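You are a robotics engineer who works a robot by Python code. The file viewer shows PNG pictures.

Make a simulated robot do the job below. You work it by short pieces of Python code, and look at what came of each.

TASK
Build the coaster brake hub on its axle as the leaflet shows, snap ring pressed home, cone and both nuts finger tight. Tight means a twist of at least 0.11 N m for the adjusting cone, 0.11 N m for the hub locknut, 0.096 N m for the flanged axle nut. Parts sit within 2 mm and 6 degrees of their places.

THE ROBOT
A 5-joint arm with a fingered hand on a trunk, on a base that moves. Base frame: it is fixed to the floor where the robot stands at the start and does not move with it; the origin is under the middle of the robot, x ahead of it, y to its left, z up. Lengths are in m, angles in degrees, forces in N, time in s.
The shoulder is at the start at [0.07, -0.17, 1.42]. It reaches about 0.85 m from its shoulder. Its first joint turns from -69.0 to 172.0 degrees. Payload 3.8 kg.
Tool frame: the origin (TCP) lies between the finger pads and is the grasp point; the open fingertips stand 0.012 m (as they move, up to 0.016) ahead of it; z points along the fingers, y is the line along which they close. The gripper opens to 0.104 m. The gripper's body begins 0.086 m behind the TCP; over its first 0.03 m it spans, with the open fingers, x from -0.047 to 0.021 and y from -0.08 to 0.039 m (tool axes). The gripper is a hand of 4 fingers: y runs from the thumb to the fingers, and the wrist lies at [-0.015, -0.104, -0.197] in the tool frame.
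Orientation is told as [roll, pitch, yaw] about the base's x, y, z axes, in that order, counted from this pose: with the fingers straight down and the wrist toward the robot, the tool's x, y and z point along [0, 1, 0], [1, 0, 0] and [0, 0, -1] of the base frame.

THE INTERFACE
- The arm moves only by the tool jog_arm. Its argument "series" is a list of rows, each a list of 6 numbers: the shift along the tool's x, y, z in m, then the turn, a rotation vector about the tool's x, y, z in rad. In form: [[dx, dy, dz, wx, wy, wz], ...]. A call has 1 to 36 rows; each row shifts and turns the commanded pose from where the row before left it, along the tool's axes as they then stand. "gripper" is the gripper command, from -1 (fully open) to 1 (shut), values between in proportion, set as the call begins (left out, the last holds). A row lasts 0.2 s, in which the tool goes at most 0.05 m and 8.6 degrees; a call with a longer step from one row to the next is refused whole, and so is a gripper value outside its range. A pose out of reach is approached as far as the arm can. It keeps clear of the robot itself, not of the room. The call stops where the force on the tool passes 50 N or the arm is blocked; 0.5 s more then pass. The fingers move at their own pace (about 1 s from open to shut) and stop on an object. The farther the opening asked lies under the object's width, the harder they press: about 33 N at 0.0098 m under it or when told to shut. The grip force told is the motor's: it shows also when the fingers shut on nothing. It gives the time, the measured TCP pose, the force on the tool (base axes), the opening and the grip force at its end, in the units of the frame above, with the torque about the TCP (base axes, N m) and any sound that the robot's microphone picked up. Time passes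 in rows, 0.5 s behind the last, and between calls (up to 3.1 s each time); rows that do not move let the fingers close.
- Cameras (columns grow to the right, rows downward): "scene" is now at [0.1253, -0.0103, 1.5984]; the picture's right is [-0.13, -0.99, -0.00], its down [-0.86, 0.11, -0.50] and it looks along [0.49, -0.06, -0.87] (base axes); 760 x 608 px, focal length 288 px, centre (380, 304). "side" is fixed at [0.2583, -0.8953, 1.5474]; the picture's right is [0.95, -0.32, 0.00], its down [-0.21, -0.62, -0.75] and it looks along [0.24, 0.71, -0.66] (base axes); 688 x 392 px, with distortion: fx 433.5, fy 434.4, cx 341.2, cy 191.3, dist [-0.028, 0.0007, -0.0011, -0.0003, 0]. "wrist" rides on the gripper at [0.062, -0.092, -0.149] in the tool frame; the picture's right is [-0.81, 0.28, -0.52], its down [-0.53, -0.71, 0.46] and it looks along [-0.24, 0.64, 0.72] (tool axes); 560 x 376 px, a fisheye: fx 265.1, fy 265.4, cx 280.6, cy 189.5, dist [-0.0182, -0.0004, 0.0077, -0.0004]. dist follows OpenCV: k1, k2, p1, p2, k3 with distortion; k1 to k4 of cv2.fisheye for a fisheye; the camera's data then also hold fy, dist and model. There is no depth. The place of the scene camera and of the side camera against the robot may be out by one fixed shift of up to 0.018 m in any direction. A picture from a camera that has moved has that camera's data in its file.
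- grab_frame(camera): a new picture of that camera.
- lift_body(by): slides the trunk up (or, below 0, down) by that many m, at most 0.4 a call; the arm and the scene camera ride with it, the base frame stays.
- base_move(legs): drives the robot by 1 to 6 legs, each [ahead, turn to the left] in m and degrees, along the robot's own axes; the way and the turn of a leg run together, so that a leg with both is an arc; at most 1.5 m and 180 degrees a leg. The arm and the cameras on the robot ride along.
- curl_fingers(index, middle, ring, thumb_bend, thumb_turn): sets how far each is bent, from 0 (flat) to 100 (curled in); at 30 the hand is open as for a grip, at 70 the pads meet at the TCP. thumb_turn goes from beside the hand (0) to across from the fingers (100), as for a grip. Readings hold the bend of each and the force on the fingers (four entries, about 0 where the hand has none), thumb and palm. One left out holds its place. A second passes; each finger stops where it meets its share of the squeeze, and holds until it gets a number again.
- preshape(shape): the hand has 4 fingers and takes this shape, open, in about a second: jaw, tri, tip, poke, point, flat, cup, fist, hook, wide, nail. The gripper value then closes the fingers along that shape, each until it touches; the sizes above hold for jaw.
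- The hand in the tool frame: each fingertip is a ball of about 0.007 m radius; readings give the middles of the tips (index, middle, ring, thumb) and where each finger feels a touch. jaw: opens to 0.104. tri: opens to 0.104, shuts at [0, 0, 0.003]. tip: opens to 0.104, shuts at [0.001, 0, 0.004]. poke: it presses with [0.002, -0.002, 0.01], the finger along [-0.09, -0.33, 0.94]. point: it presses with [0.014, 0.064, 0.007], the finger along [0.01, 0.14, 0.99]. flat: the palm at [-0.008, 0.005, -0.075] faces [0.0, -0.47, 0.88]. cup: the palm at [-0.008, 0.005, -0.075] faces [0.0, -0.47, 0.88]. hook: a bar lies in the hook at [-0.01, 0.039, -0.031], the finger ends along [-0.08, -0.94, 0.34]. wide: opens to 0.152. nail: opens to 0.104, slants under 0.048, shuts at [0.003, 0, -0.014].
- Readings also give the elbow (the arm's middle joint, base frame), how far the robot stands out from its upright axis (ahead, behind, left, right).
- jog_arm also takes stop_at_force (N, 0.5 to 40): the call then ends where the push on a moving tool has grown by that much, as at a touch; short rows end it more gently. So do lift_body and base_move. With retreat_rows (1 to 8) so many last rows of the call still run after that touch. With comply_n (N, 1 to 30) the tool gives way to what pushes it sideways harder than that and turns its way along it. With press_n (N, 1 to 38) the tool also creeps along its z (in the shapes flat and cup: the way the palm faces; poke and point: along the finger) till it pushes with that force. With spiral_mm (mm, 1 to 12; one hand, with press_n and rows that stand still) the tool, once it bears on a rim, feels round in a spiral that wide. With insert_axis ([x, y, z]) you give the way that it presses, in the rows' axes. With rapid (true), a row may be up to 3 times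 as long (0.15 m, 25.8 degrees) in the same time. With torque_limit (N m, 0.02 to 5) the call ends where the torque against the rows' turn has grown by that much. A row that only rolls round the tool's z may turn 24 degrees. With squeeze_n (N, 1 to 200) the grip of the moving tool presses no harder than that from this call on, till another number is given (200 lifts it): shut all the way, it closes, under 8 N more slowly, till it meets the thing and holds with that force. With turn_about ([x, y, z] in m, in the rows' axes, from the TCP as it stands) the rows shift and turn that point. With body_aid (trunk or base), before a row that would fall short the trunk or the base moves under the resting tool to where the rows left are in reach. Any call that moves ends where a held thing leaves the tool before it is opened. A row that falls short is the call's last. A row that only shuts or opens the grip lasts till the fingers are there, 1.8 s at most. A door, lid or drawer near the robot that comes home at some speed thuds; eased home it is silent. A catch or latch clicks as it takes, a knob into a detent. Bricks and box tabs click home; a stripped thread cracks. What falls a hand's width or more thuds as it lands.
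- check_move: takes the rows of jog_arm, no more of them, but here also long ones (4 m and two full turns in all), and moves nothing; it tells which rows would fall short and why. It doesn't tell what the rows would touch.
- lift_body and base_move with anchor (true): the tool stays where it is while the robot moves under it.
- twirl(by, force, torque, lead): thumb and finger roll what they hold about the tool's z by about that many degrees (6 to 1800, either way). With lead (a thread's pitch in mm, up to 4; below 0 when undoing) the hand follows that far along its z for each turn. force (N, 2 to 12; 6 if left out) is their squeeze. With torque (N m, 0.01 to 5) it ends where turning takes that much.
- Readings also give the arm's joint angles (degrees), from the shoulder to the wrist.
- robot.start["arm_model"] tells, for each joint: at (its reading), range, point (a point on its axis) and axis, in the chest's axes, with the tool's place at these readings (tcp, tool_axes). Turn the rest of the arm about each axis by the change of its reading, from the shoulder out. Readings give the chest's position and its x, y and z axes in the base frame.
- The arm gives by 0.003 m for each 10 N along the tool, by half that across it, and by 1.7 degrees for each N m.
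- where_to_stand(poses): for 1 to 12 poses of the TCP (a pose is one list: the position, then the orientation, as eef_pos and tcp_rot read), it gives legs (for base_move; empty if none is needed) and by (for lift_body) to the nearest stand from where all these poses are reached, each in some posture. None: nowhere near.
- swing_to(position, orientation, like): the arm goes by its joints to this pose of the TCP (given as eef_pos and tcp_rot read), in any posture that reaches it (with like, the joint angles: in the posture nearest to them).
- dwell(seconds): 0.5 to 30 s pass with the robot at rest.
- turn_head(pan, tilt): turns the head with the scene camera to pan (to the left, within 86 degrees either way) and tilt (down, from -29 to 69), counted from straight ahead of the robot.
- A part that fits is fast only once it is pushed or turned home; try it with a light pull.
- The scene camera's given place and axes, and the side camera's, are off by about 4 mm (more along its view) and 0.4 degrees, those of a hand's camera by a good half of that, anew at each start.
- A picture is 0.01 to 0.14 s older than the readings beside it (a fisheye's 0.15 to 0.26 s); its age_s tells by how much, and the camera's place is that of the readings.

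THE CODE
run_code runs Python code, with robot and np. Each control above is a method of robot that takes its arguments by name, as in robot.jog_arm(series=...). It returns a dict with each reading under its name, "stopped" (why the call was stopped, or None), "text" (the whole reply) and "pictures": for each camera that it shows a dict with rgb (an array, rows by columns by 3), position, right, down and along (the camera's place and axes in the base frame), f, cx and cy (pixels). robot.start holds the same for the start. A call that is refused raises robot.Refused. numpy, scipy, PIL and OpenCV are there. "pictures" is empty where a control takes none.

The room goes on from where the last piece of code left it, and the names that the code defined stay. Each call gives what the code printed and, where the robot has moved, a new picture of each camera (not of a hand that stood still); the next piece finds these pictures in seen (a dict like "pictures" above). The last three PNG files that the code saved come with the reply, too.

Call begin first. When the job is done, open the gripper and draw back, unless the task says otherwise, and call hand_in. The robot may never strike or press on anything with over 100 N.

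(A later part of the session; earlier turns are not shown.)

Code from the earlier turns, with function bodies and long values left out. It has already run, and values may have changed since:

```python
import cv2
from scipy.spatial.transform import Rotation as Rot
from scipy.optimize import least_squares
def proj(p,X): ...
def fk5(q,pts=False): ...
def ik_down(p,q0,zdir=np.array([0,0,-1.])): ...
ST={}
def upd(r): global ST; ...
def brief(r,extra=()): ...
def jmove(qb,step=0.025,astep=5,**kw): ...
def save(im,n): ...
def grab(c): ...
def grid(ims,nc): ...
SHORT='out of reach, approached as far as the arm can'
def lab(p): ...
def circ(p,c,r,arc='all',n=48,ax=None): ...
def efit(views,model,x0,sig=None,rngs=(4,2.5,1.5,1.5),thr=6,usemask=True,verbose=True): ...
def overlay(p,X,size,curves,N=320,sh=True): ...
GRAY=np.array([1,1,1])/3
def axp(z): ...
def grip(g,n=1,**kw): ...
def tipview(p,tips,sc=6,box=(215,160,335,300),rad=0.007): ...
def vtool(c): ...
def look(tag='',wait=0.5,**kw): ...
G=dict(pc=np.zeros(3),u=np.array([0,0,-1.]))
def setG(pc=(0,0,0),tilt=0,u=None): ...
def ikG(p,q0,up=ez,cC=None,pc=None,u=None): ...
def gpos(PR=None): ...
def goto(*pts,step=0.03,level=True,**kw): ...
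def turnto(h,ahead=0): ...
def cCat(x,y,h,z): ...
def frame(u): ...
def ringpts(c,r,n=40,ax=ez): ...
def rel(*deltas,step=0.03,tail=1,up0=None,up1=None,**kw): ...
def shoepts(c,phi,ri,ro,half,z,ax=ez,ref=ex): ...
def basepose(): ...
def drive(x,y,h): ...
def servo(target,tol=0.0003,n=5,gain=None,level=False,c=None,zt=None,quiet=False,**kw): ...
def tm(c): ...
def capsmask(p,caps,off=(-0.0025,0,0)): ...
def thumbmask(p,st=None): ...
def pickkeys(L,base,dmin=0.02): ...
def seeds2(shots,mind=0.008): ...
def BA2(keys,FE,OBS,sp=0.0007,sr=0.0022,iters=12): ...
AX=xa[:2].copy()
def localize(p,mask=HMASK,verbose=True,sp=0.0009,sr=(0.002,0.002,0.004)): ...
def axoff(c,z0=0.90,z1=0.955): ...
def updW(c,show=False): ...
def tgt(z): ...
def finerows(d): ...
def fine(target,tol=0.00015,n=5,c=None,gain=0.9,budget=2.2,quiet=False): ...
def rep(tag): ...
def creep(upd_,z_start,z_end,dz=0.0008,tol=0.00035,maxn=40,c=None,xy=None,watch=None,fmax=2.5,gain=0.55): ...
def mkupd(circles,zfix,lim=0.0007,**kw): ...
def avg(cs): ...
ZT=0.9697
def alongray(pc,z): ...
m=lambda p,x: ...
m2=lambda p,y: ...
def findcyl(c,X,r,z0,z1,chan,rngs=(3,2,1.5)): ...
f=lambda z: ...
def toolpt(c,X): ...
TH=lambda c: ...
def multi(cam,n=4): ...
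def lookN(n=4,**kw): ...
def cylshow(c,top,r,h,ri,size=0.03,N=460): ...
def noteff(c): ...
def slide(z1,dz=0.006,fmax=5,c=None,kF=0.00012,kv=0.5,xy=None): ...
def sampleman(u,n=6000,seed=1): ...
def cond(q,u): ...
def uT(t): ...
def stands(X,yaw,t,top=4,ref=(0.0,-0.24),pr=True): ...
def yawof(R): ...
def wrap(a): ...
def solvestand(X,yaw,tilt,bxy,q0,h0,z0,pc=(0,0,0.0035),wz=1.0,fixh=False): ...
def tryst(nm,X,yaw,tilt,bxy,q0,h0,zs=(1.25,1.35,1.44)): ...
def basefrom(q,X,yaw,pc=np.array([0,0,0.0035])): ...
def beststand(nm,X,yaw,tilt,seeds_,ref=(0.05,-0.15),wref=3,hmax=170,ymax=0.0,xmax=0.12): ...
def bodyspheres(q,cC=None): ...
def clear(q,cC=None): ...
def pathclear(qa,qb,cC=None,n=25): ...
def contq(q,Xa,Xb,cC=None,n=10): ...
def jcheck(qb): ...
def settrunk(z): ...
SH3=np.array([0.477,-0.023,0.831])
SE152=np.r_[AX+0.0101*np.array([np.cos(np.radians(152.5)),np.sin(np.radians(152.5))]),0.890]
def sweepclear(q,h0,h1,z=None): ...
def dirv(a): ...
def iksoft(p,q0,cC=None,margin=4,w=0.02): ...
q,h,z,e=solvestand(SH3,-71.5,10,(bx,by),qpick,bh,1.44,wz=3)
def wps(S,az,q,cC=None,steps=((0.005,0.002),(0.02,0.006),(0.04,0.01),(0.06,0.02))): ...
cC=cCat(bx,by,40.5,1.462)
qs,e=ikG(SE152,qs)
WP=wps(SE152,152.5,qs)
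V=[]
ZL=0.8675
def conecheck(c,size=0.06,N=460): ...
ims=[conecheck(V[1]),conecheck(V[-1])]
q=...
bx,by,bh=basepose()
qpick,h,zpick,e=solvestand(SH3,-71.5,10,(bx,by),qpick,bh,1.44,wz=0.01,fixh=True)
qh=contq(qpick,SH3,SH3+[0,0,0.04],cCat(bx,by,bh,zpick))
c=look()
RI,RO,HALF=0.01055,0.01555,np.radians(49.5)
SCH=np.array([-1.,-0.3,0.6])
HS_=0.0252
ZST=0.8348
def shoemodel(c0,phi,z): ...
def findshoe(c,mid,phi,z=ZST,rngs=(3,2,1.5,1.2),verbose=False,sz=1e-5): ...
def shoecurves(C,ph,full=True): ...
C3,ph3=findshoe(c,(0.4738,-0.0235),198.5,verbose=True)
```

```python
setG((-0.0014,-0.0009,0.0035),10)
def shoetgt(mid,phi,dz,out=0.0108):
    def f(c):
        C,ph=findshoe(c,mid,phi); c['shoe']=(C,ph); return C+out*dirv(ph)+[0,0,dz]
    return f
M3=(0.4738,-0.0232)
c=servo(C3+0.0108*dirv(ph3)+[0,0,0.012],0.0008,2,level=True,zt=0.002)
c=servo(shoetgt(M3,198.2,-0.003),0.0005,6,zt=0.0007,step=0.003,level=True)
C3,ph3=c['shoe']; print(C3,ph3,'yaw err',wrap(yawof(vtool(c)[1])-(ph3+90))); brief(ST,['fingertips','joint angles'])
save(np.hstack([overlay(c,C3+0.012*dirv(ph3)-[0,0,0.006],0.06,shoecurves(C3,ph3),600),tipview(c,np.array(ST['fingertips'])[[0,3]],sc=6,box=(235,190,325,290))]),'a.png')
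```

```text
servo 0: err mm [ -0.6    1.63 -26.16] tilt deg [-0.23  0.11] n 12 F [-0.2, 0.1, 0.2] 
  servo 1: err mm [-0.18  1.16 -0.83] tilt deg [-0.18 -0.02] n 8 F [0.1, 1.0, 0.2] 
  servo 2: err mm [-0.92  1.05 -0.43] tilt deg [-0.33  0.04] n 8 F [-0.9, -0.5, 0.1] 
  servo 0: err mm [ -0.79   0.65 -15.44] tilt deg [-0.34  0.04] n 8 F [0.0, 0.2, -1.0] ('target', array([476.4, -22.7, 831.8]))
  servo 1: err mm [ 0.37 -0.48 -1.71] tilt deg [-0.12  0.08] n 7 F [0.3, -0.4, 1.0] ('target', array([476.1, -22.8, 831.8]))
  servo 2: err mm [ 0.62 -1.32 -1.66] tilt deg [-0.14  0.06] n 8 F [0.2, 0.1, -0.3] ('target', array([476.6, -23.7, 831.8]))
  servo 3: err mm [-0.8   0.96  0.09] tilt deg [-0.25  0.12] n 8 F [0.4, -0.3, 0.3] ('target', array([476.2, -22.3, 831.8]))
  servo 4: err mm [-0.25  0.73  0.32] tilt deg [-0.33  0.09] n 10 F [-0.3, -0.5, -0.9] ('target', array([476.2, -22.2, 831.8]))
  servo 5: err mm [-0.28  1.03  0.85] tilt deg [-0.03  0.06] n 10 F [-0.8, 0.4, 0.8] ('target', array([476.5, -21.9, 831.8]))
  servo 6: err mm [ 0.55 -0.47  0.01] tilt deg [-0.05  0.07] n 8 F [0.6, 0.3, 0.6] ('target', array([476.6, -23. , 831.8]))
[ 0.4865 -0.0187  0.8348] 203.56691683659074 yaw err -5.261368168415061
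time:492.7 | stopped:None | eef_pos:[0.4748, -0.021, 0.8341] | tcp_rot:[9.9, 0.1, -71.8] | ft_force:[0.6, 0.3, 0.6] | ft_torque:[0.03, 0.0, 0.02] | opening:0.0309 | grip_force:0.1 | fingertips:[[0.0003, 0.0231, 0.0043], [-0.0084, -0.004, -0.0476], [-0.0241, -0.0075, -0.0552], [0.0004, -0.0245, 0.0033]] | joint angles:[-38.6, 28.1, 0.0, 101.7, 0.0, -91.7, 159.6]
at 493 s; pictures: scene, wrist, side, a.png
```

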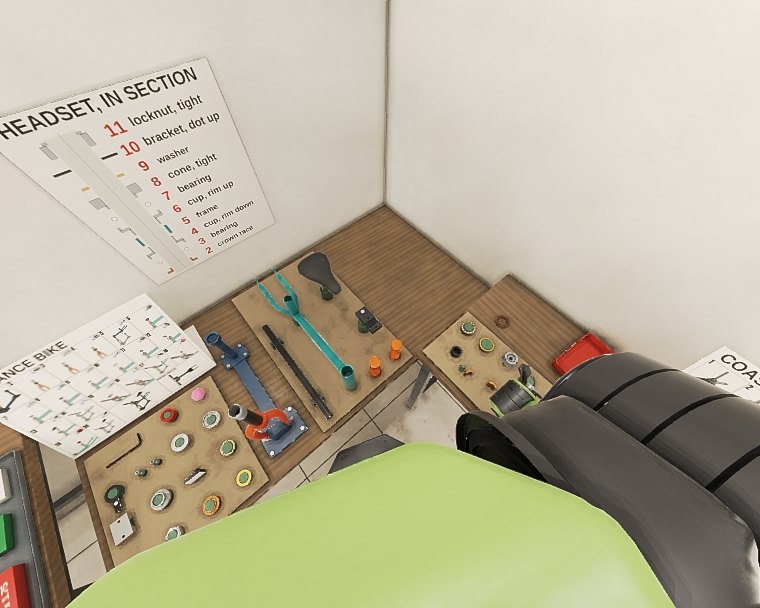

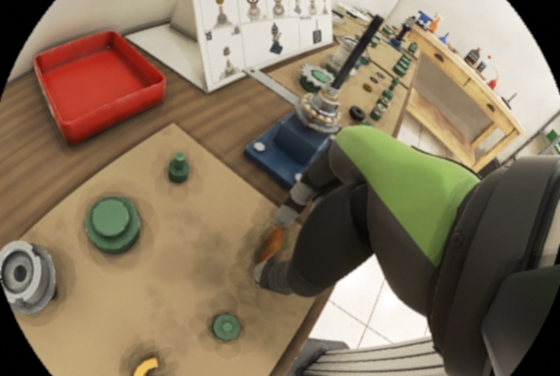

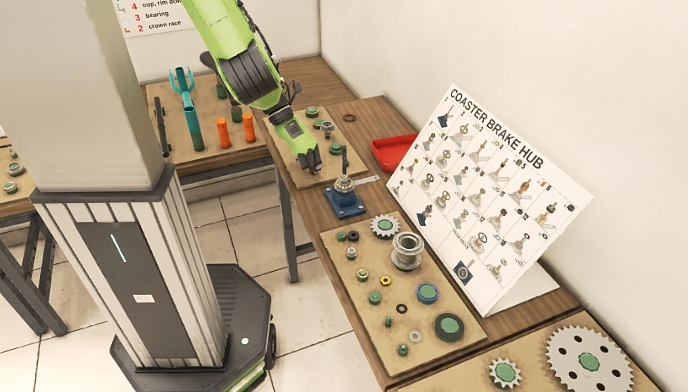

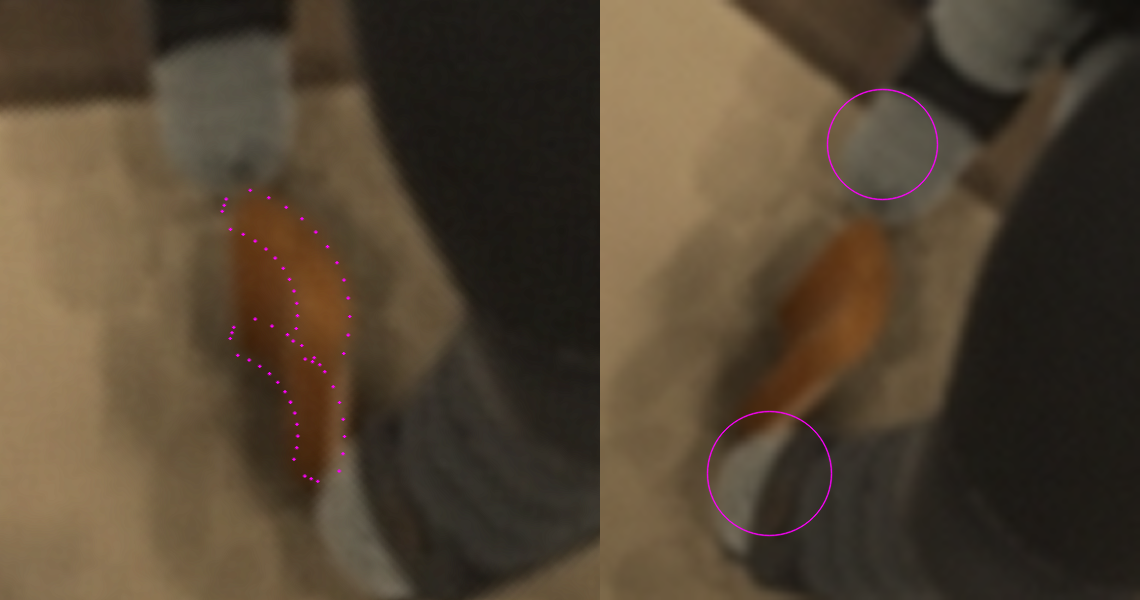

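```python
def chroma(p):
    im=cv2.GaussianBlur(lab(p),(0,0),0.5); r=im[...,0]/(im.sum(2)+6); return np.clip((r-0.47)/0.09,0,1)
def shoemesh(n=8):
    a=np.linspace(-HALF,HALF,n+1); V=np.array([[[r*np.cos(t),r*np.sin(t),z] for z in(0,-HS_) for r in(RI,RO)] for t in a]); return V   # n+1,4,3  (x radial, z up, origin at arc centre on the top)
SMESH=shoemesh()
def rendershoe(p,C,Rm,box,ss=6):
    x0,y0,x1,y1=box; V=C+SMESH.reshape(-1,3)@Rm.T; uv=((proj(p,V)-[x0,y0]+0.5)*ss-0.5).reshape(-1,4,2); im=np.zeros(((y1-y0)*ss,(x1-x0)*ss),np.uint8)
    for k in range(len(uv)-1): cv2.fillConvexPoly(im,cv2.convexHull(np.round(uv[k:k+2].reshape(-1,2)*16).astype(np.int32)),255,cv2.LINE_8,4)
    return cv2.GaussianBlur(cv2.resize(im.astype(np.float32)/255,(x1-x0,y1-y0),interpolation=cv2.INTER_AREA),(0,0),0.8)
def Rz(a): return Rot.from_euler('z',a,degrees=True).as_matrix()
def fitshoe(views,C,Rm,sig=(2,2,0.01,0.01,0.01,10),pivot=(0.011,0,-0.003),others=(),verbose=True,masks=None):
    """sig: mm along radial, tangential, up; deg about radial, tangential, up"""
    C=np.array(C,float); pv=np.array(pivot); data=[]
    for k,p in enumerate(views):
        uv=proj(p,C+SMESH.reshape(-1,3)@Rm.T); box=(max(0,int(uv[:,0].min())-8),max(0,int(uv[:,1].min())-8),min(p['rgb'].shape[1],int(uv[:,0].max())+9),min(p['rgb'].shape[0],int(uv[:,1].max())+9))
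        mk=masks[k] if masks else (thumbmask(p) if 'st' in p and p['st']['shape']!='fist' else np.full(p['rgb'].shape[:2],255,np.uint8))
        oth=sum([rendershoe(p,c_,R_,box) for c_,R_ in others],np.zeros((box[3]-box[1],box[2]-box[0]),np.float32))
        data.append((p,box,chroma(p)[box[1]:box[3],box[0]:box[2]],(mk[box[1]:box[3],box[0]:box[2]]>0),np.minimum(oth,1)))
    def pose_(x):
        R2=Rm@Rot.from_rotvec(x[3:],degrees=True).as_matrix(); return C+Rm@(pv+x[:3]*1e-3)-R2@pv,R2
    def f(x):
        c_,R_=pose_(x); o=np.concatenate([((np.maximum(rendershoe(p,c_,R_,b),ot)-I)[m]) for p,b,I,m,ot in data])/0.45
        return np.r_[np.sign(o)*np.sqrt(np.log1p(o*o)),x/sig]
    x=np.zeros(6); st=np.array([.25,.25,.25,1,1,1.]); sig=np.array(sig,float)
    for it in range(12):
        r0=f(x); J=np.array([(f(x+st*np.eye(6)[k])-f(x-st*np.eye(6)[k]))/(2*st[k]) if sig[k]>0.05 else np.r_[np.zeros(len(r0)-6),np.eye(6)[k]/sig[k]] for k in range(6)]).T
        dx=-np.linalg.solve(J.T@J,J.T@r0); x=x+dx
        if np.abs(dx/st).max()<0.05: break
    if verbose: print('   shoe fit',np.round(x,2),'sd',np.round(np.sqrt(np.diag(np.linalg.inv(J.T@J))),2),'cost',round(r0@r0,1))
    return pose_(x)
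def shoeoutline(C,Rm):
    V=C+shoemesh(14)@Rm.T; E_=[V[:,k] for k in range(4)]
    for i in(0,-1):
        for k in(0,1): E_.append(V[i,k]+(V[i,k+2]-V[i,k])*np.linspace(0,1,10)[:,None])
    return E_
c=lookN(3)
C3,R3=fitshoe([c],np.r_[0.4864,-0.0189,ZST],Rz(198.3)); print(C3,np.degrees(np.arctan2(R3[1,0],R3[0,0])))
X=C3+R3@np.array([0.012,0,-0.008]); cc=dict(c); cc['rgb']=np.repeat((chroma(c)*(0.4+0.6*(thumbmask(c)>0)))[...,None]*255,3,2)
print('grip error mm (radial, tangential, up)',np.round(R3.T@(gpos(vtool(c))[0]-C3)*1000,2))
save(np.hstack([overlay(c,X,0.05,shoeoutline(C3,R3),500),overlay(cc,X,0.05,shoeoutline(C3,R3),500,sh=False)]),'a.png')
```

```text
shoe fit [-0.41 -3.09  0.    0.    0.   -5.14] sd [0.12 0.22 0.01 0.01 0.01 0.84] cost 333.9
[ 0.4861 -0.0168  0.8348] -166.84141150362632
grip error mm (radial, tangential, up) [11.03  3.43 -2.94]
at 493 s; pictures: scene, wrist, side, a.png
```

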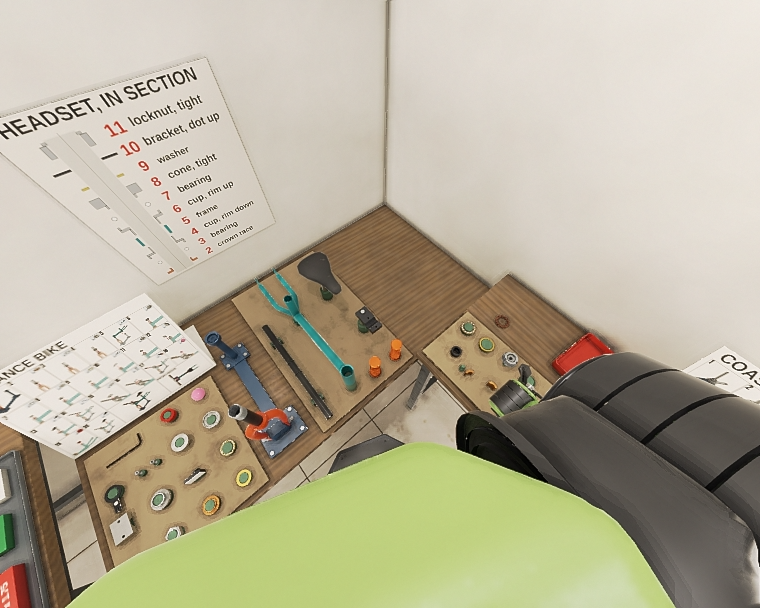

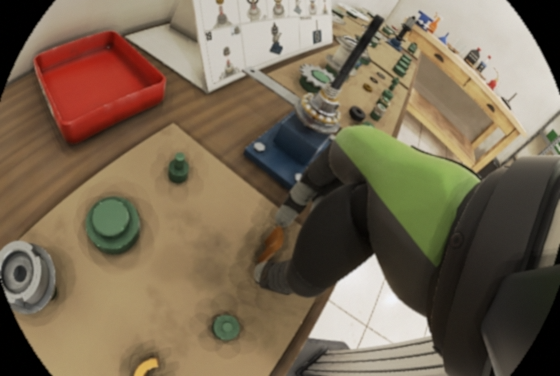

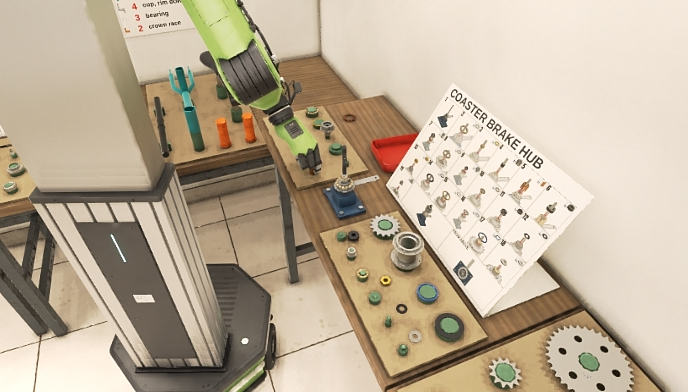

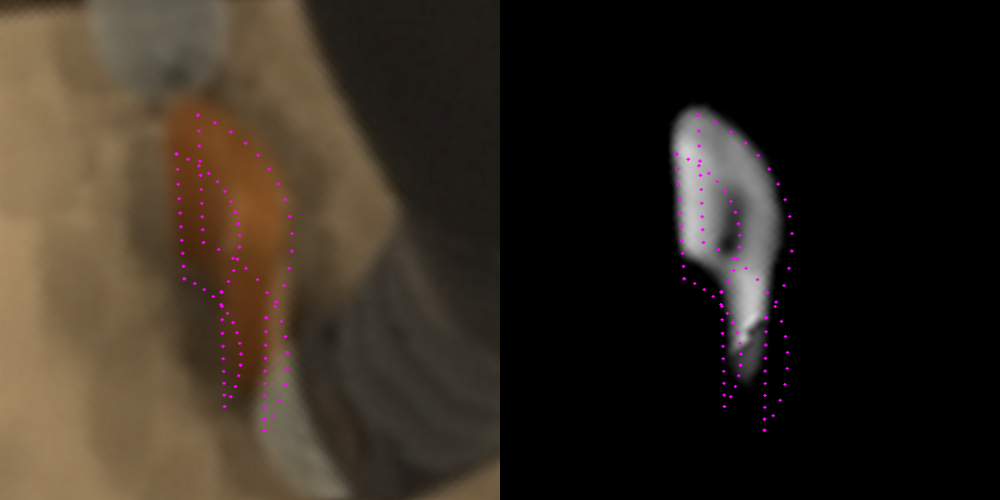

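```python
im=cv2.GaussianBlur(lab(c),(0,0),0.5); rr_=im[...,0]/(im.sum(2)+6); u_,v_=proj(c,X).astype(int)
print(np.round(rr_[v_-16:v_+22:3,u_-16:u_+16:2]*100).astype(int))
def chroma(p,lo=0.435,hi=0.515):
    im=cv2.GaussianBlur(lab(p),(0,0),0.5); r=im[...,0]/(im.sum(2)+1); return np.clip((r-lo)/(hi-lo),0,1)
def grazemask(p,C,Rm):
    m=np.full(p['rgb'].shape[:2],255,np.uint8); a=np.linspace(-HALF,HALF,13); d=Rm.T@(p['position']-C); d/=np.linalg.norm(d)
    for t0,t1 in zip(a[:-1],a[1:]):
        n=np.array([np.cos((t0+t1)/2),np.sin((t0+t1)/2),0])
        if -0.03<n@d<0.33:
            V=np.array([[RO*np.cos(t),RO*np.sin(t),z] for t,z in((t0,-0.005),(t1,-0.005),(t1,-HS_),(t0,-HS_))]); cv2.fillConvexPoly(m,np.round(proj(p,C+V@Rm.T)).astype(np.int32),0)
    return cv2.erode(m,np.ones((4,4),np.uint8))
def smask(p,C,Rm): return np.minimum(thumbmask(p),grazemask(p,C,Rm))
C3,R3=np.r_[0.4864,-0.0189,ZST],Rz(198.3)
C3,R3=fitshoe([c],C3,R3,masks=[smask(c,C3,R3)]); print(C3,np.degrees(np.arctan2(R3[1,0],R3[0,0])))
def shoepic(c,C,Rm,N=450,size=0.05):
    X=C+Rm@np.array([0.012,0,-0.008]); cc=dict(c); cc['rgb']=np.stack([chroma(c)*255,chroma(c)*255,(smask(c,C,Rm)==0)*120.],2)
    return np.hstack([overlay(c,X,size,shoeoutline(C,Rm),N),overlay(cc,X,size,shoeoutline(C,Rm),N,sh=False)])
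print('grip point (radial, tangential, up)',np.round(R3.T@(gpos(vtool(c))[0]-C3)*1000,2)); save(shoepic(c,C3,R3),'a.png')
```

```text
[[41 40 41 40 40 41 40 41 43 49 54 53 52 50 45 41]
 [41 41 40 40 41 41 41 44 50 54 53 52 51 51 46 41]
 [41 40 40 41 41 42 46 52 54 53 52 52 52 51 46 42]
 [41 41 41 41 42 47 53 54 53 51 50 51 52 50 46 41]
 [41 41 40 41 42 49 53 52 50 49 50 51 51 48 44 41]
 [41 41 41 41 42 46 50 50 49 51 51 51 49 44 42 41]
 [41 41 41 40 42 48 51 53 52 51 50 48 44 42 41 41]
 [41 41 41 43 47 51 53 53 51 47 45 42 41 40 40 40]
 [41 41 44 49 52 54 52 48 45 43 41 40 41 41 41 41]
 [41 43 49 53 53 50 45 44 43 41 40 40 40 40 40 40]
 [41 44 48 46 43 41 41 39 38 39 39 39 39 39 38 38]
 [40 39 38 37 37 37 37 36 36 36 36 36 36 36 36 36]
 [39 37 36 36 36 37 36 36 36 35 35 35 35 35 36 36]]
   shoe fit [ 0.03 -0.36  0.    0.    0.   -1.53] sd [0.09 0.22 0.01 0.01 0.01 0.8 ] cost 9.4
[ 0.4864 -0.0189  0.8348] -163.22889018215523
grip point (radial, tangential, up) [10.88  0.68 -2.94]
at 493 s; pictures: a.png
```

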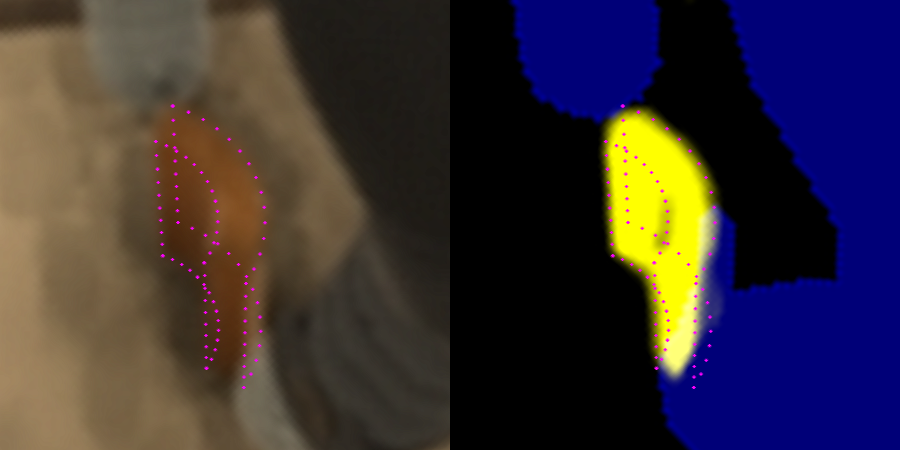

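```python
def chroma(p,lo=0.425,hi=0.51):
    im=cv2.GaussianBlur(lab(p),(0,0),0.5); r=im[...,0]/(im.sum(2)+1); return np.clip((r-lo)/(hi-lo),0,1)
def azof(Rm): return np.degrees(np.arctan2(Rm[1,0],Rm[0,0]))%360
def shoetgt(C,Rm,dz=-0.003,out=0.0108):
    def f(c):
        C2,R2=fitshoe([c],C,Rm,sig=(2,2,.01,.01,.01,1.0),masks=[smask(c,C,Rm)],verbose=False); c['shoe']=(C2,R2); return C2+R2@np.array([out,0,dz])
    return f
c=servo(shoetgt(C3,Rz(197.8)),0.00035,6,zt=0.0008,c=c); C3,R3=c['shoe']; cA=c
def totool(c,C,Rm):
    Pv,Rv=vtool(c); return Rv.T@(C-Pv),Rv.T@Rm
def toworld(c,Ct,Rt):
    Pv,Rv=vtool(c); return Pv+Rv@Ct,Rv@Rt
SIN=totool(cA,C3,R3)
r=grip(1.0,1,squeeze_n=3); cB=lookN(3); brief(ST,['finger forces','touch','fingertips'])
C,Rm=toworld(cB,*SIN); Cb,Rb=fitshoe([cB],C,Rm,sig=(2,2,.3,3,3,4),masks=[smask(cB,C,Rm)])
r=rel((0,0,0.008),step=0.002,soft=True); cC=lookN(3); brief(ST,['finger forces','touch','fingertips'])
C,Rm=toworld(cC,*SIN); Cc,Rc=fitshoe([cC],C,Rm,sig=(2,2,.3,3,3,4),masks=[smask(cC,C,Rm)])
save(np.vstack([shoepic(cB,Cb,Rb,400),shoepic(cC,Cc,Rc,400)]),'a.png')
```

```text
servo 0: err mm [ 0.    0.37 -0.06] tilt deg [-0.05  0.08] n 8 F [-0.1, -0.5, 0.1] ('target', array([476.1, -22.3, 831.8]))
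  servo 1: err mm [-0.31 -1.28 -0.39] tilt deg [0.03 0.04] n 7 F [0.5, 0.4, -0.3] ('target', array([476.1, -22.7, 831.8]))
  servo 2: err mm [-0.14 -0.01  0.11] tilt deg [-0.06  0.06] n 8 F [0.1, 0.5, 0.5] ('target', array([476.1, -22.4, 831.8]))
time:497.3 | stopped:None | eef_pos:[0.4756, -0.0217, 0.833] | tcp_rot:[9.9, 0.1, -71.8] | ft_force:[0.3, -0.4, -0.1] | ft_torque:[-0.04, 0.0, 0.04] | opening:0.0 | grip_force:3.2 | finger forces:[0.0, 0.1, 0.1, 0.0, 0.0, 0.0] | touch:None | fingertips:[[0.0022, 0.0048, 0.0043], [-0.0084, -0.004, -0.0476], [-0.0241, -0.0075, -0.0552], [0.0001, -0.008, 0.0043]]
   shoe fit [-5.85 -3.99 -0.05  0.64 11.77  4.78] sd [0.65 0.82 0.3  2.3  1.83 1.29] cost 276.0
time:498.9 | stopped:None | eef_pos:[0.4761, -0.0205, 0.8414] | tcp_rot:[10.0, 0.1, -70.3] | ft_force:[-0.8, 0.0, 0.2] | ft_torque:[0.0, -0.02, 0.03] | opening:0.0 | grip_force:3.2 | finger forces:[0.1, 0.1, 0.0, 0.0, 0.0, 0.1] | touch:None | fingertips:[[0.0019, 0.0033, 0.0044], [-0.0086, -0.0044, -0.0531], [-0.0247, -0.0065, -0.0614], [-0.0002, -0.0079, 0.0034]]
   shoe fit [-7.35 -4.41 -0.01 -8.23 -2.46 -9.32] sd [0.3  1.   0.3  2.54 1.2  1.17] cost 264.3
at 499 s; pictures: scene, wrist, side, a.png
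```

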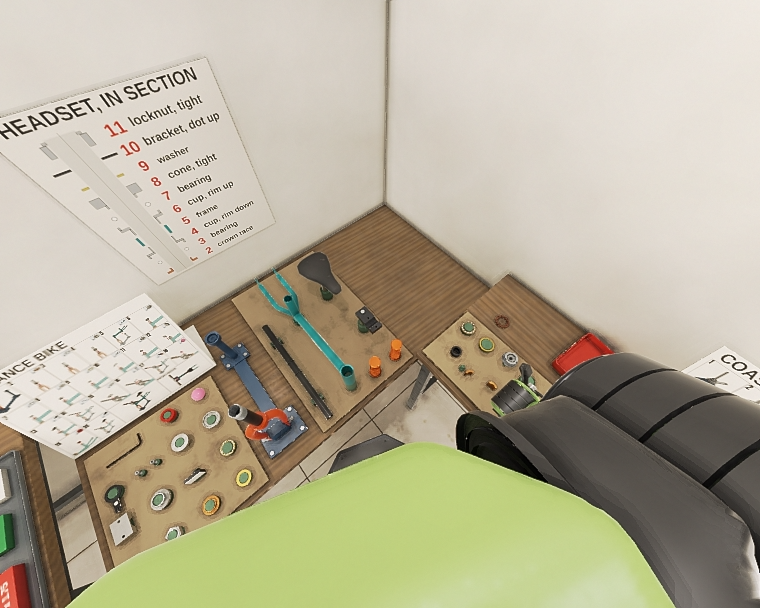

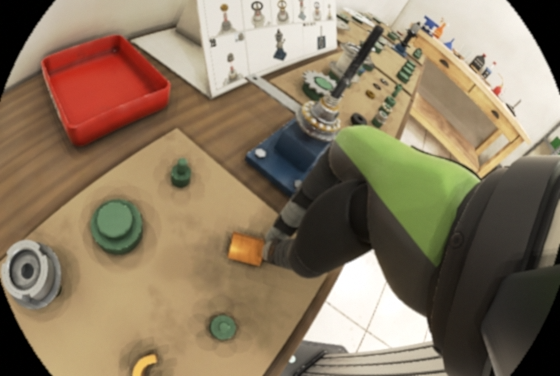

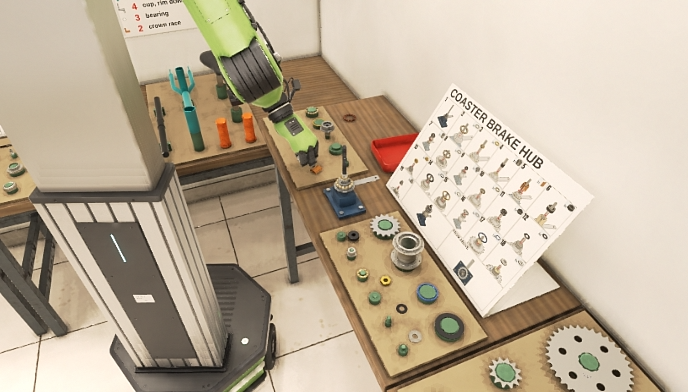

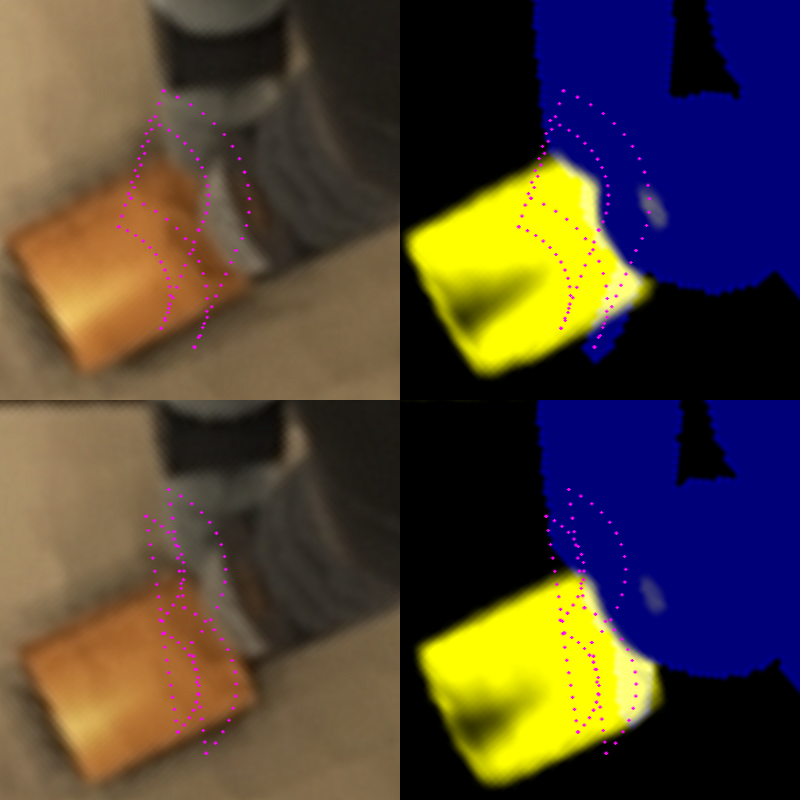

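```python
rel((0,0,0.09)); grip(0.5,1); settrunk(1.47)
c=look(verbose=False); clying=c
qt,e=ik_down(np.array([0.38,-0.20,-0.44]),np.array([-15,10,128,-78,15.])); assert 'every' in jcheck(qt); jmove(qt)
setG((0,0,0.0035),0); r=drive(0.0,-0.22,32); settrunk(1.42)
if gpos()[0][2]<1.0: rel((0,0,1.0-gpos()[0][2]))
setG((-0.0021,-0.0009,0.0045),10); goto(axp(1.0)); c=look(); brief(ST,['fingertips','joint angles'])
```

```text
{'axle': 0.087, 'table': 0.093, 'left': 0.034, 'fork': 0.239, 'shell': 0.31, 'driver': 0.109, 'leaf': 0.211, 'wall': 0.335}
every row is in reach
base [ 0.017 -0.221 34.195] None
 loc n=34 med=0.12 w=[ 0.8 -0.1 -0.7  1.4  1.1 -0.9] sdTCP=[0.23 0.2  0.22]
time:526.6 | stopped:None | eef_pos:[0.5231, -0.1483, 1.0052] | tcp_rot:[10.1, 0.1, 5.5] | ft_force:[-0.5, -0.4, 0.0] | ft_torque:[0.0, -0.01, 0.04] | opening:0.0257 | grip_force:0.1 | fingertips:[[0.0009, 0.0209, 0.0039], [-0.0079, -0.0041, -0.0466], [-0.0255, -0.0069, -0.0562], [0.0002, -0.0205, 0.0032]] | joint angles:[-2.8, 12.3, 0.0, 121.8, 0.0, -82.7, 36.6]
at 527 s; pictures: scene, wrist, side
```

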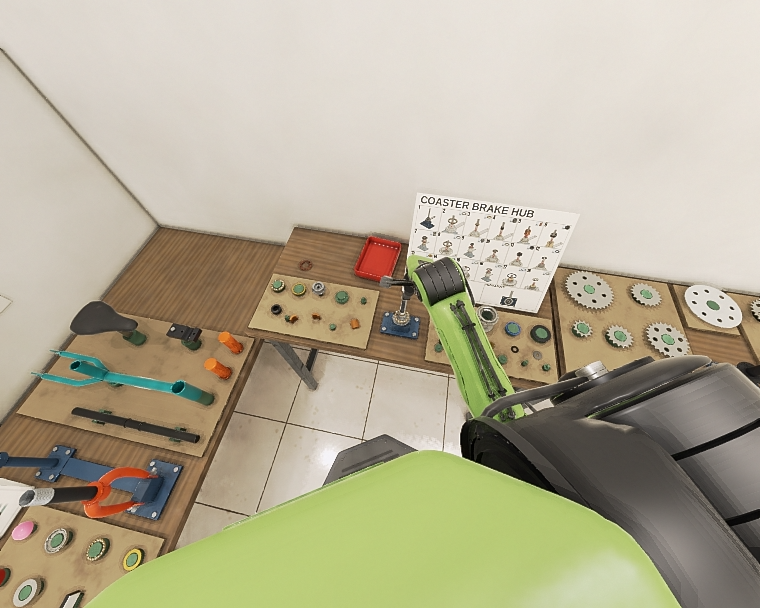

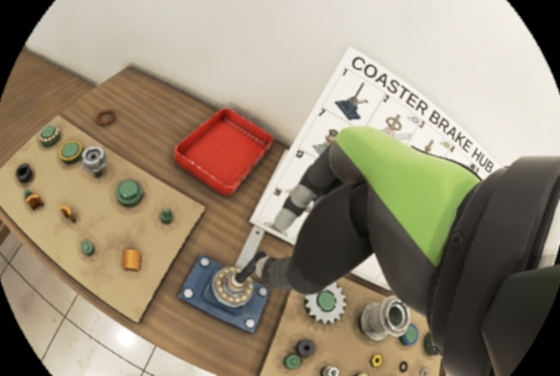

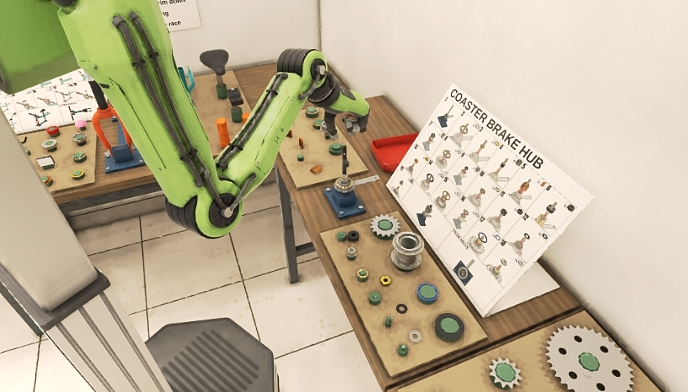

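```python
setG((0,0,0.0045),0); goto(axp(0.985)); c=servo(axp(ZT-0.004),0.001,3,level=True,zt=0.0007,quiet=True)
CAL=[]
def axintool(c): 
    Pv,Rv=vtool(c); P0=Pv+Rv@np.array([0,0,0.0045]); return Rv.T@(axp(P0[2])-Pv),P0[2]
def place_axle(c,xy):
    Pv,Rv=vtool(c); a,z=axintool(c); d=Rv@np.r_[a[:2]-xy,0]; d[2]=(ZT-0.004)-z; return d
for k,fi,cy,sg in((0,0,0.0200,-1),(3,4,-0.0213,1)):
    cen=np.array([-0.0022,cy])
    for ang in (-75,-40,0,40,75):
        dv=np.array([np.sin(np.radians(ang)),sg*np.cos(np.radians(ang))]); rad=0.0150
        if ang==-75: rel(place_axle(c,np.array([-0.012,0.0])),step=0.005); c=look(verbose=False)
        rel(place_axle(c,cen+rad*dv),step=0.004); c=look(verbose=False); hits=0
        for it in range(14):
            Pv,Rv=vtool(c); a,z=axintool(c); F=ST['finger forces'][fi]
            if F>0.25: CAL.append((k,ang,a[0],a[1],F,z,(ST.get('touch') or [None]*4)[k],ST['fingertips'][k])); hits+=1
            if F>1.2 or hits>=2: break
            rad=np.linalg.norm(a[:2]-cen)-(0.001 if F<0.25 and np.linalg.norm(a[:2]-cen)>0.0135 else 0.0006); d=place_axle(c,cen+rad*dv); d[2]*=0.3; rel(d); c=look(verbose=False)
        rel(place_axle(c,cen+0.0155*dv),step=0.003); c=look(verbose=False)
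    rel(place_axle(c,np.array([0.0,0.0])),step=0.005); c=look(verbose=False)
for row in CAL: print(row[0],row[1],np.round(np.array(row[2:4])*1000,2),row[4],round((ZT-row[5])*1000,1),row[6],row[7])
for k in (0,3):
    D=np.array([r_[2:5] for r_ in CAL if r_[0]==k]); r=least_squares(lambda x:np.r_[np.hypot(D[:,0]*1000-x[0],D[:,1]*1000-x[1])-(x[2]-D[:,2]*x[3]),(x[3]-0.5)*1.0],[-2,20 if k==0 else -21,12,0.5]); print(k,'centre',r.x[:2],'tip radius',r.x[2]-4.75,'mm/N',r.x[3],'res',np.round(r.fun,2))
```

```text
servo 2: err mm [0.38 0.09 0.04] tilt deg [ 0.02 -0.13] n 32 F [-0.2, -0.3, 0.4] 
0 -75 [-12.58  16.25] 0.4 5.2 [-0.0057, 0.0195, 0.0031] [0.0009, 0.0209, 0.0039]
0 -75 [-13.22  17.73] 0.4 4.2 None [0.0009, 0.0209, 0.0039]
0 -40 [-10.19  10.55] 0.4 4.4 [-0.005, 0.0157, 0.0043] [0.0009, 0.0209, 0.0039]
0 -40 [-10.16  10.47] 0.3 4.2 None [0.0009, 0.0209, 0.0039]
0 0 [-1.39  7.55] 0.5 3.6 [0.0001, 0.0141, 0.0042] [0.0007, 0.0209, 0.0045]
0 0 [-1.27  8.13] 1.4 4.0 [0.0, 0.0155, 0.0033] [0.0003, 0.0209, 0.0044]
0 40 [ 6.32 10.97] 0.4 4.1 [0.0049, 0.0156, 0.0036] [0.0003, 0.02, 0.0041]
0 40 [ 5.55 11.43] 0.6 4.5 [0.0047, 0.0157, 0.0046] [0.0002, 0.0211, 0.0039]
0 75 [ 8.68 17.16] 0.7 3.8 [0.0059, 0.0198, 0.0032] [0.0003, 0.0208, 0.0045]
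0 75 [ 8.59 17.07] 0.8 3.5 [0.0064, 0.02, 0.0033] [0.0003, 0.0208, 0.0045]
3 -75 [-13.14 -18.53] 0.4 4.5 [-0.0056, -0.0178, 0.0033] [0.0002, -0.0205, 0.0032]
3 -75 [-12.16 -18.36] 1.4 4.4 [-0.0058, -0.0183, 0.0032] [0.0001, -0.0209, 0.0023]
3 -40 [ -8.59 -13.02] 0.3 4.1 None [0.0002, -0.0211, 0.0024]
3 -40 [ -8.57 -13.09] 0.3 4.0 [-0.0044, -0.0151, 0.0033] [0.0002, -0.0211, 0.0024]
3 0 [ -2.05 -11.56] 0.3 4.0 [0.0015, -0.0147, 0.0028] [0.0002, -0.0211, 0.0024]
3 0 [ -2.4  -12.73] 0.7 4.0 [0.0006, -0.0148, 0.0028] [0.0003, -0.0215, 0.0036]
3 40 [  5.03 -13.47] 0.5 3.6 [0.0036, -0.0152, 0.0038] [-0.0002, -0.021, 0.003]
3 40 [  3.81 -13.8 ] 0.8 3.7 [0.0027, -0.0148, 0.0025] [-0.002, -0.0211, 0.0029]
3 75 [  8.8  -18.38] 0.3 3.8 None [-0.0004, -0.0215, 0.0027]
3 75 [  8.89 -18.43] 0.4 3.9 None [-0.0004, -0.0215, 0.0027]
0 centre [-2.164  18.4097] tip radius 6.502945026142529 mm/N 0.6210566577622779 res [-0.37  0.07  0.23  0.2  -0.05 -0.06  0.28 -0.48  0.1   0.08  0.12]
3 centre [ -2.1742 -24.1514] tip radius 8.024240323195057 mm/N 0.8391266767651953 res [-0.11 -0.05  0.32  0.26  0.07 -0.76  0.53 -0.14 -0.13  0.01  0.34]
at 630 s; pictures: scene, wrist, side
```

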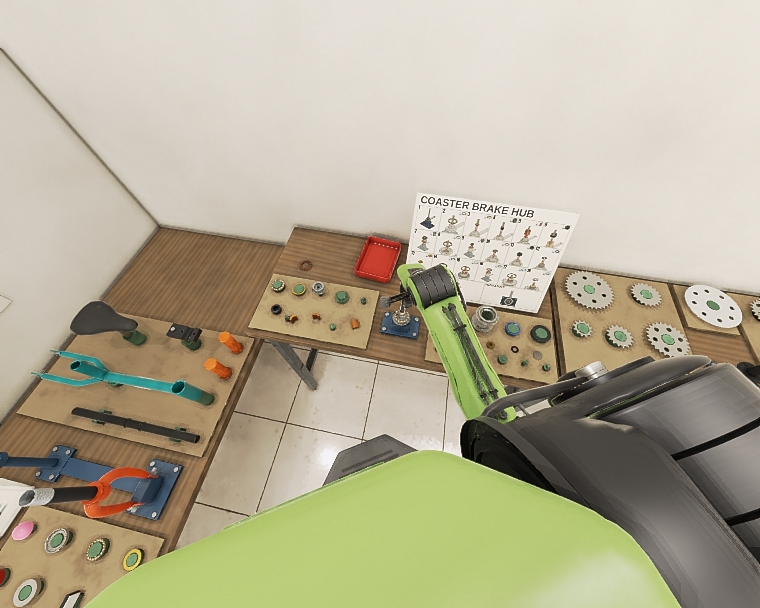

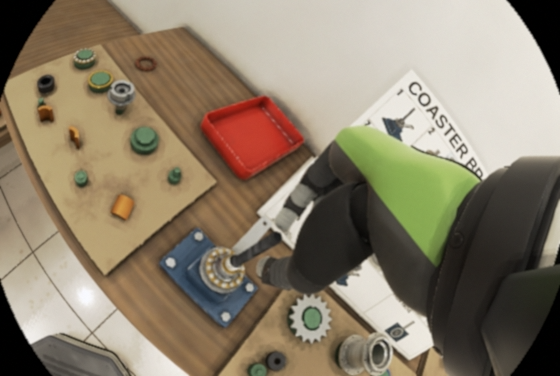

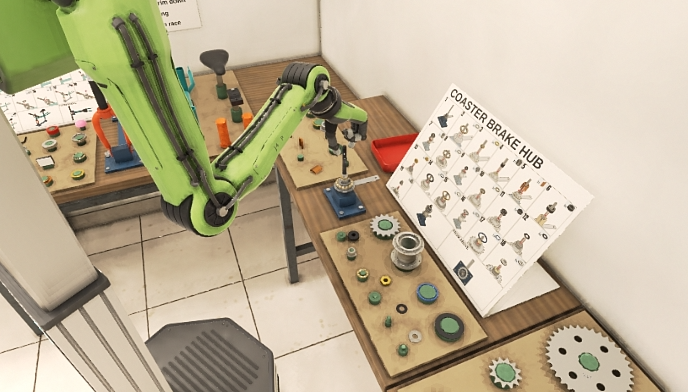

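```python
PINCH=np.array([-0.0022,-0.0020,0.0045]); setG(PINCH,0)
c=servo(axp(ZT-0.016),0.0005,4,zt=0.001,quiet=True)
f0=np.array(robot.dwell(seconds=3)['ft_force'])
r=grip(1,1,squeeze_n=3); r=upd(robot.dwell(seconds=2)); brief(r,['finger forces','touch','fingertips']); print(f0)
for d in (0.003,0.003,0.003,-0.004,-0.004,-0.004):
    r=rel((0,0,d),step=0.001,soft=True); a_=r['ft_force']; r=upd(robot.dwell(seconds=3)); print(d,a_,r['ft_force'],r['finger forces'],r['fingertips'][0],r['fingertips'][3],r['opening'])
grip(0.5,2); rel((0,0,0.05),step=0.01)
```

```text
servo 3: err mm [ 0.09 -0.49 -0.74] tilt deg [ 0.11 -0.03] n 37 F [0.7, 0.0, 0.6] 
time:641.2 | stopped:None | eef_pos:[0.5249, -0.145, 0.9579] | tcp_rot:[-0.2, 0.2, 21.3] | ft_force:[0.2, -0.1, -0.4] | ft_torque:[0.01, -0.01, -0.02] | opening:0.0042 | grip_force:2.9 | finger forces:[3.0, 0.1, 0.0, 0.1, 3.0, 0.1] | touch:[[0.0014, 0.0041, 0.0039], None, None, [-0.0007, -0.005, 0.0035]] | fingertips:[[0.0007, 0.0093, 0.0041], [-0.008, -0.0026, -0.053], [-0.0255, -0.006, -0.0609], [-0.0001, -0.0111, 0.0027]]
[-0.2  0.5 -0.9]
0.003 [-0.1, 1.0, -3.5] [-0.2, 0.5, -2.3] [2.7, 0.1, 0.0, 0.1, 2.4, 0.0] [0.0007, 0.0095, 0.0043] [-0.0001, -0.0111, 0.0027] 0.0041
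0.003 [-0.1, 1.4, -2.7] [-0.7, 0.2, -3.1] [2.6, 0.0, 0.0, 0.0, 2.6, 0.0] [0.0007, 0.0095, 0.0043] [-0.0001, -0.0111, 0.0027] 0.004
0.003 [-0.3, 0.4, -2.0] [-1.7, 0.1, -3.2] [2.6, 0.1, 0.1, 0.0, 3.2, 0.1] [0.0007, 0.0095, 0.0043] [0.0006, -0.01, 0.0021] 0.0037
-0.004 [0.7, 0.5, 3.3] [0.0, 0.6, 2.2] [3.5, 0.1, 0.0, 0.1, 3.8, 0.0] [0.0007, 0.0095, 0.0043] [0.0006, -0.01, 0.0021] 0.0044
-0.004 [-0.5, -0.4, 3.5] [-0.5, -1.0, 3.9] [3.3, 0.0, 0.0, 0.1, 3.8, 0.0] [0.0007, 0.0095, 0.0043] [0.0006, -0.01, 0.0021] 0.0038
-0.004 [-0.5, -0.9, 2.8] [-1.2, 0.1, 3.0] [3.4, 0.0, 0.0, 0.0, 3.9, 0.0] [0.0007, 0.0095, 0.0043] [0.0006, -0.01, 0.0021] 0.0055
at 669 s; pictures: scene, wrist, side
```

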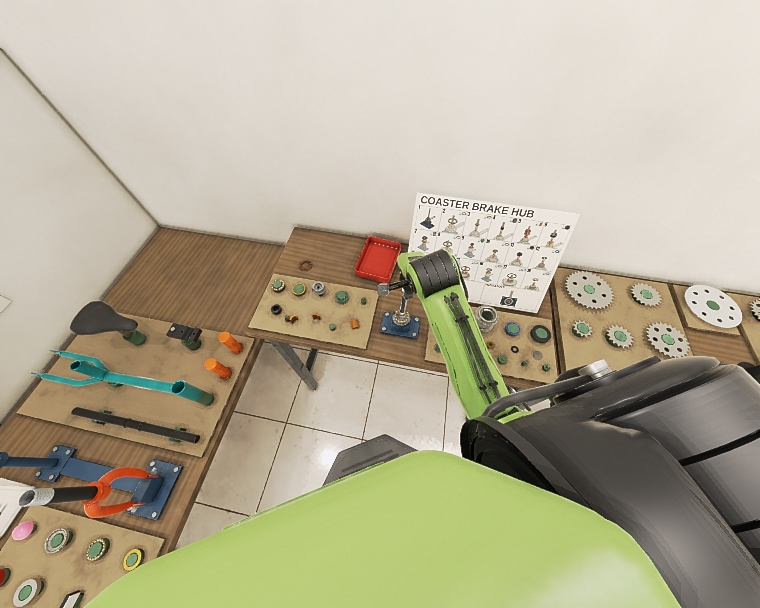

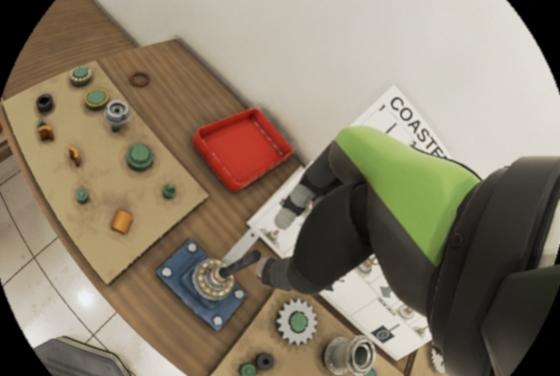

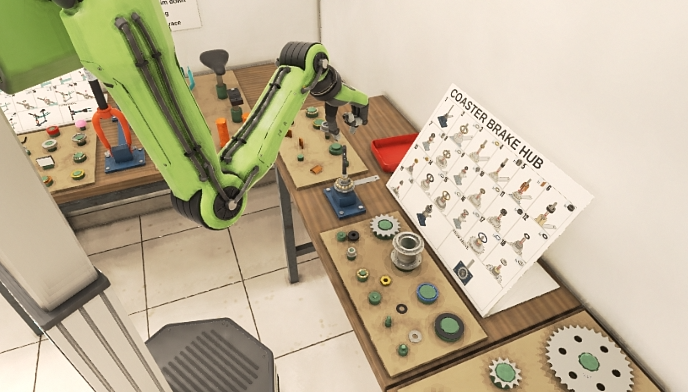

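```python
import inspect as _insp
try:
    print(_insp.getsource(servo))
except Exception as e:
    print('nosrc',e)
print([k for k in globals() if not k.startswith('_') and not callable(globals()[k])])
print(ST.keys() if isinstance(ST,dict) else type(ST))
print(G)
c=grab('scene'); s=grab('side'); w=grab('wrist')
print(c.keys())
save(c['rgb'],'a.png'); save(s['rgb'],'b.png'); save(w['rgb'],'c.png')
```

```text
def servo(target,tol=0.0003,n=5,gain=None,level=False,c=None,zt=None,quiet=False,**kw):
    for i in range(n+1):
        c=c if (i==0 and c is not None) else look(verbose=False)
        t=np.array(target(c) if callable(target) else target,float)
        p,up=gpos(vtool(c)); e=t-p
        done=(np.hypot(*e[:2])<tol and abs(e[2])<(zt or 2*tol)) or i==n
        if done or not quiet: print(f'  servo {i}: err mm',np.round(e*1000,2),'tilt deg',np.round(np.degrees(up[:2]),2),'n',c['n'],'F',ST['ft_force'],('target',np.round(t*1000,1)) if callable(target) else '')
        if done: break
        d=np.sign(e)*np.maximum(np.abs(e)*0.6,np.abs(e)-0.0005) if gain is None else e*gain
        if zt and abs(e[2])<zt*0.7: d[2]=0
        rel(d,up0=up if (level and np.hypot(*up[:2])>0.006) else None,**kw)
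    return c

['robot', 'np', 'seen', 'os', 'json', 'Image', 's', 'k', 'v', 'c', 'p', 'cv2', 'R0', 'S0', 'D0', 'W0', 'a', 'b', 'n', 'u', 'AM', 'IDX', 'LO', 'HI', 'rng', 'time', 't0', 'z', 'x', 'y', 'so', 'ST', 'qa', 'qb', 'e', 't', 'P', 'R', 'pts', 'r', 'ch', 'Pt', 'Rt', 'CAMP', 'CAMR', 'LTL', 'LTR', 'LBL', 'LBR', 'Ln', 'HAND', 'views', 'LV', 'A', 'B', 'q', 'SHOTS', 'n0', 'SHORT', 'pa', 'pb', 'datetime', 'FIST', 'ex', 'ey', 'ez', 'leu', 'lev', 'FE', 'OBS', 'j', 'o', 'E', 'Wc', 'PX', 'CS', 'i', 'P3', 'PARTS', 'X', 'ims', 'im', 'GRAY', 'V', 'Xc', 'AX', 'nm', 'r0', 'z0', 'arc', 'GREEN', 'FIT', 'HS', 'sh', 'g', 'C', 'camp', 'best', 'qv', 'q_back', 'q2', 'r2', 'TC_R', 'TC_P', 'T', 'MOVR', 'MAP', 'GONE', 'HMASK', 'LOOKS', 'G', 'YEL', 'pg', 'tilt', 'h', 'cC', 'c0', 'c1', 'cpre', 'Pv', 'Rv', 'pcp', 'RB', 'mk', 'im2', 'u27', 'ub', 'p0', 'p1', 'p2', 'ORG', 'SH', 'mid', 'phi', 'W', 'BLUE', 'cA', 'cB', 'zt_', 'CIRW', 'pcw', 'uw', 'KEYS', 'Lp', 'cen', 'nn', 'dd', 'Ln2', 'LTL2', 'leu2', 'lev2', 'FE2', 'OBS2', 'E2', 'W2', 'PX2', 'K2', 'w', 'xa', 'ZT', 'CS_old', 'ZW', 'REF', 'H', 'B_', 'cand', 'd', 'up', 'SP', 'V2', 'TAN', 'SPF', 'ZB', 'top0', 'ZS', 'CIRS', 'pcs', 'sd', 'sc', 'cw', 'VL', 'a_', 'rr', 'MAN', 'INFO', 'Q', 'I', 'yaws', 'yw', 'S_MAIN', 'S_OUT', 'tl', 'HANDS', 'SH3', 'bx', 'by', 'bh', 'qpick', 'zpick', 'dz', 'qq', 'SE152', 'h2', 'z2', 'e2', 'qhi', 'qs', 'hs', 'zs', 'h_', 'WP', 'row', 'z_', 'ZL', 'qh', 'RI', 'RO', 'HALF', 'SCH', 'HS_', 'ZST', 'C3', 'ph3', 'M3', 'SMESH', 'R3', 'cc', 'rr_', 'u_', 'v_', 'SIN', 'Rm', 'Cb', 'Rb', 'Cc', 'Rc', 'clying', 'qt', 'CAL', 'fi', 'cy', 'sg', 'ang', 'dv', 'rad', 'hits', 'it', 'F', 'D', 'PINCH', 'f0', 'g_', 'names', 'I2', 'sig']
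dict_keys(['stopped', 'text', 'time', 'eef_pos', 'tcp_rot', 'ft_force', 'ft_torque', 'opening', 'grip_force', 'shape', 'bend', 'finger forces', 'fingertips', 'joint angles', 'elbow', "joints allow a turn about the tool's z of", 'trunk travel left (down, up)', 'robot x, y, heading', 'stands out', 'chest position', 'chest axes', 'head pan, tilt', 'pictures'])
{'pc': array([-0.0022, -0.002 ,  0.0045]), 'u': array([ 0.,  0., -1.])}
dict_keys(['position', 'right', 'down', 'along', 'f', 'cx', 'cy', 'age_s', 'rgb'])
at 669 s; pictures: a.png, b.png, c.png
```

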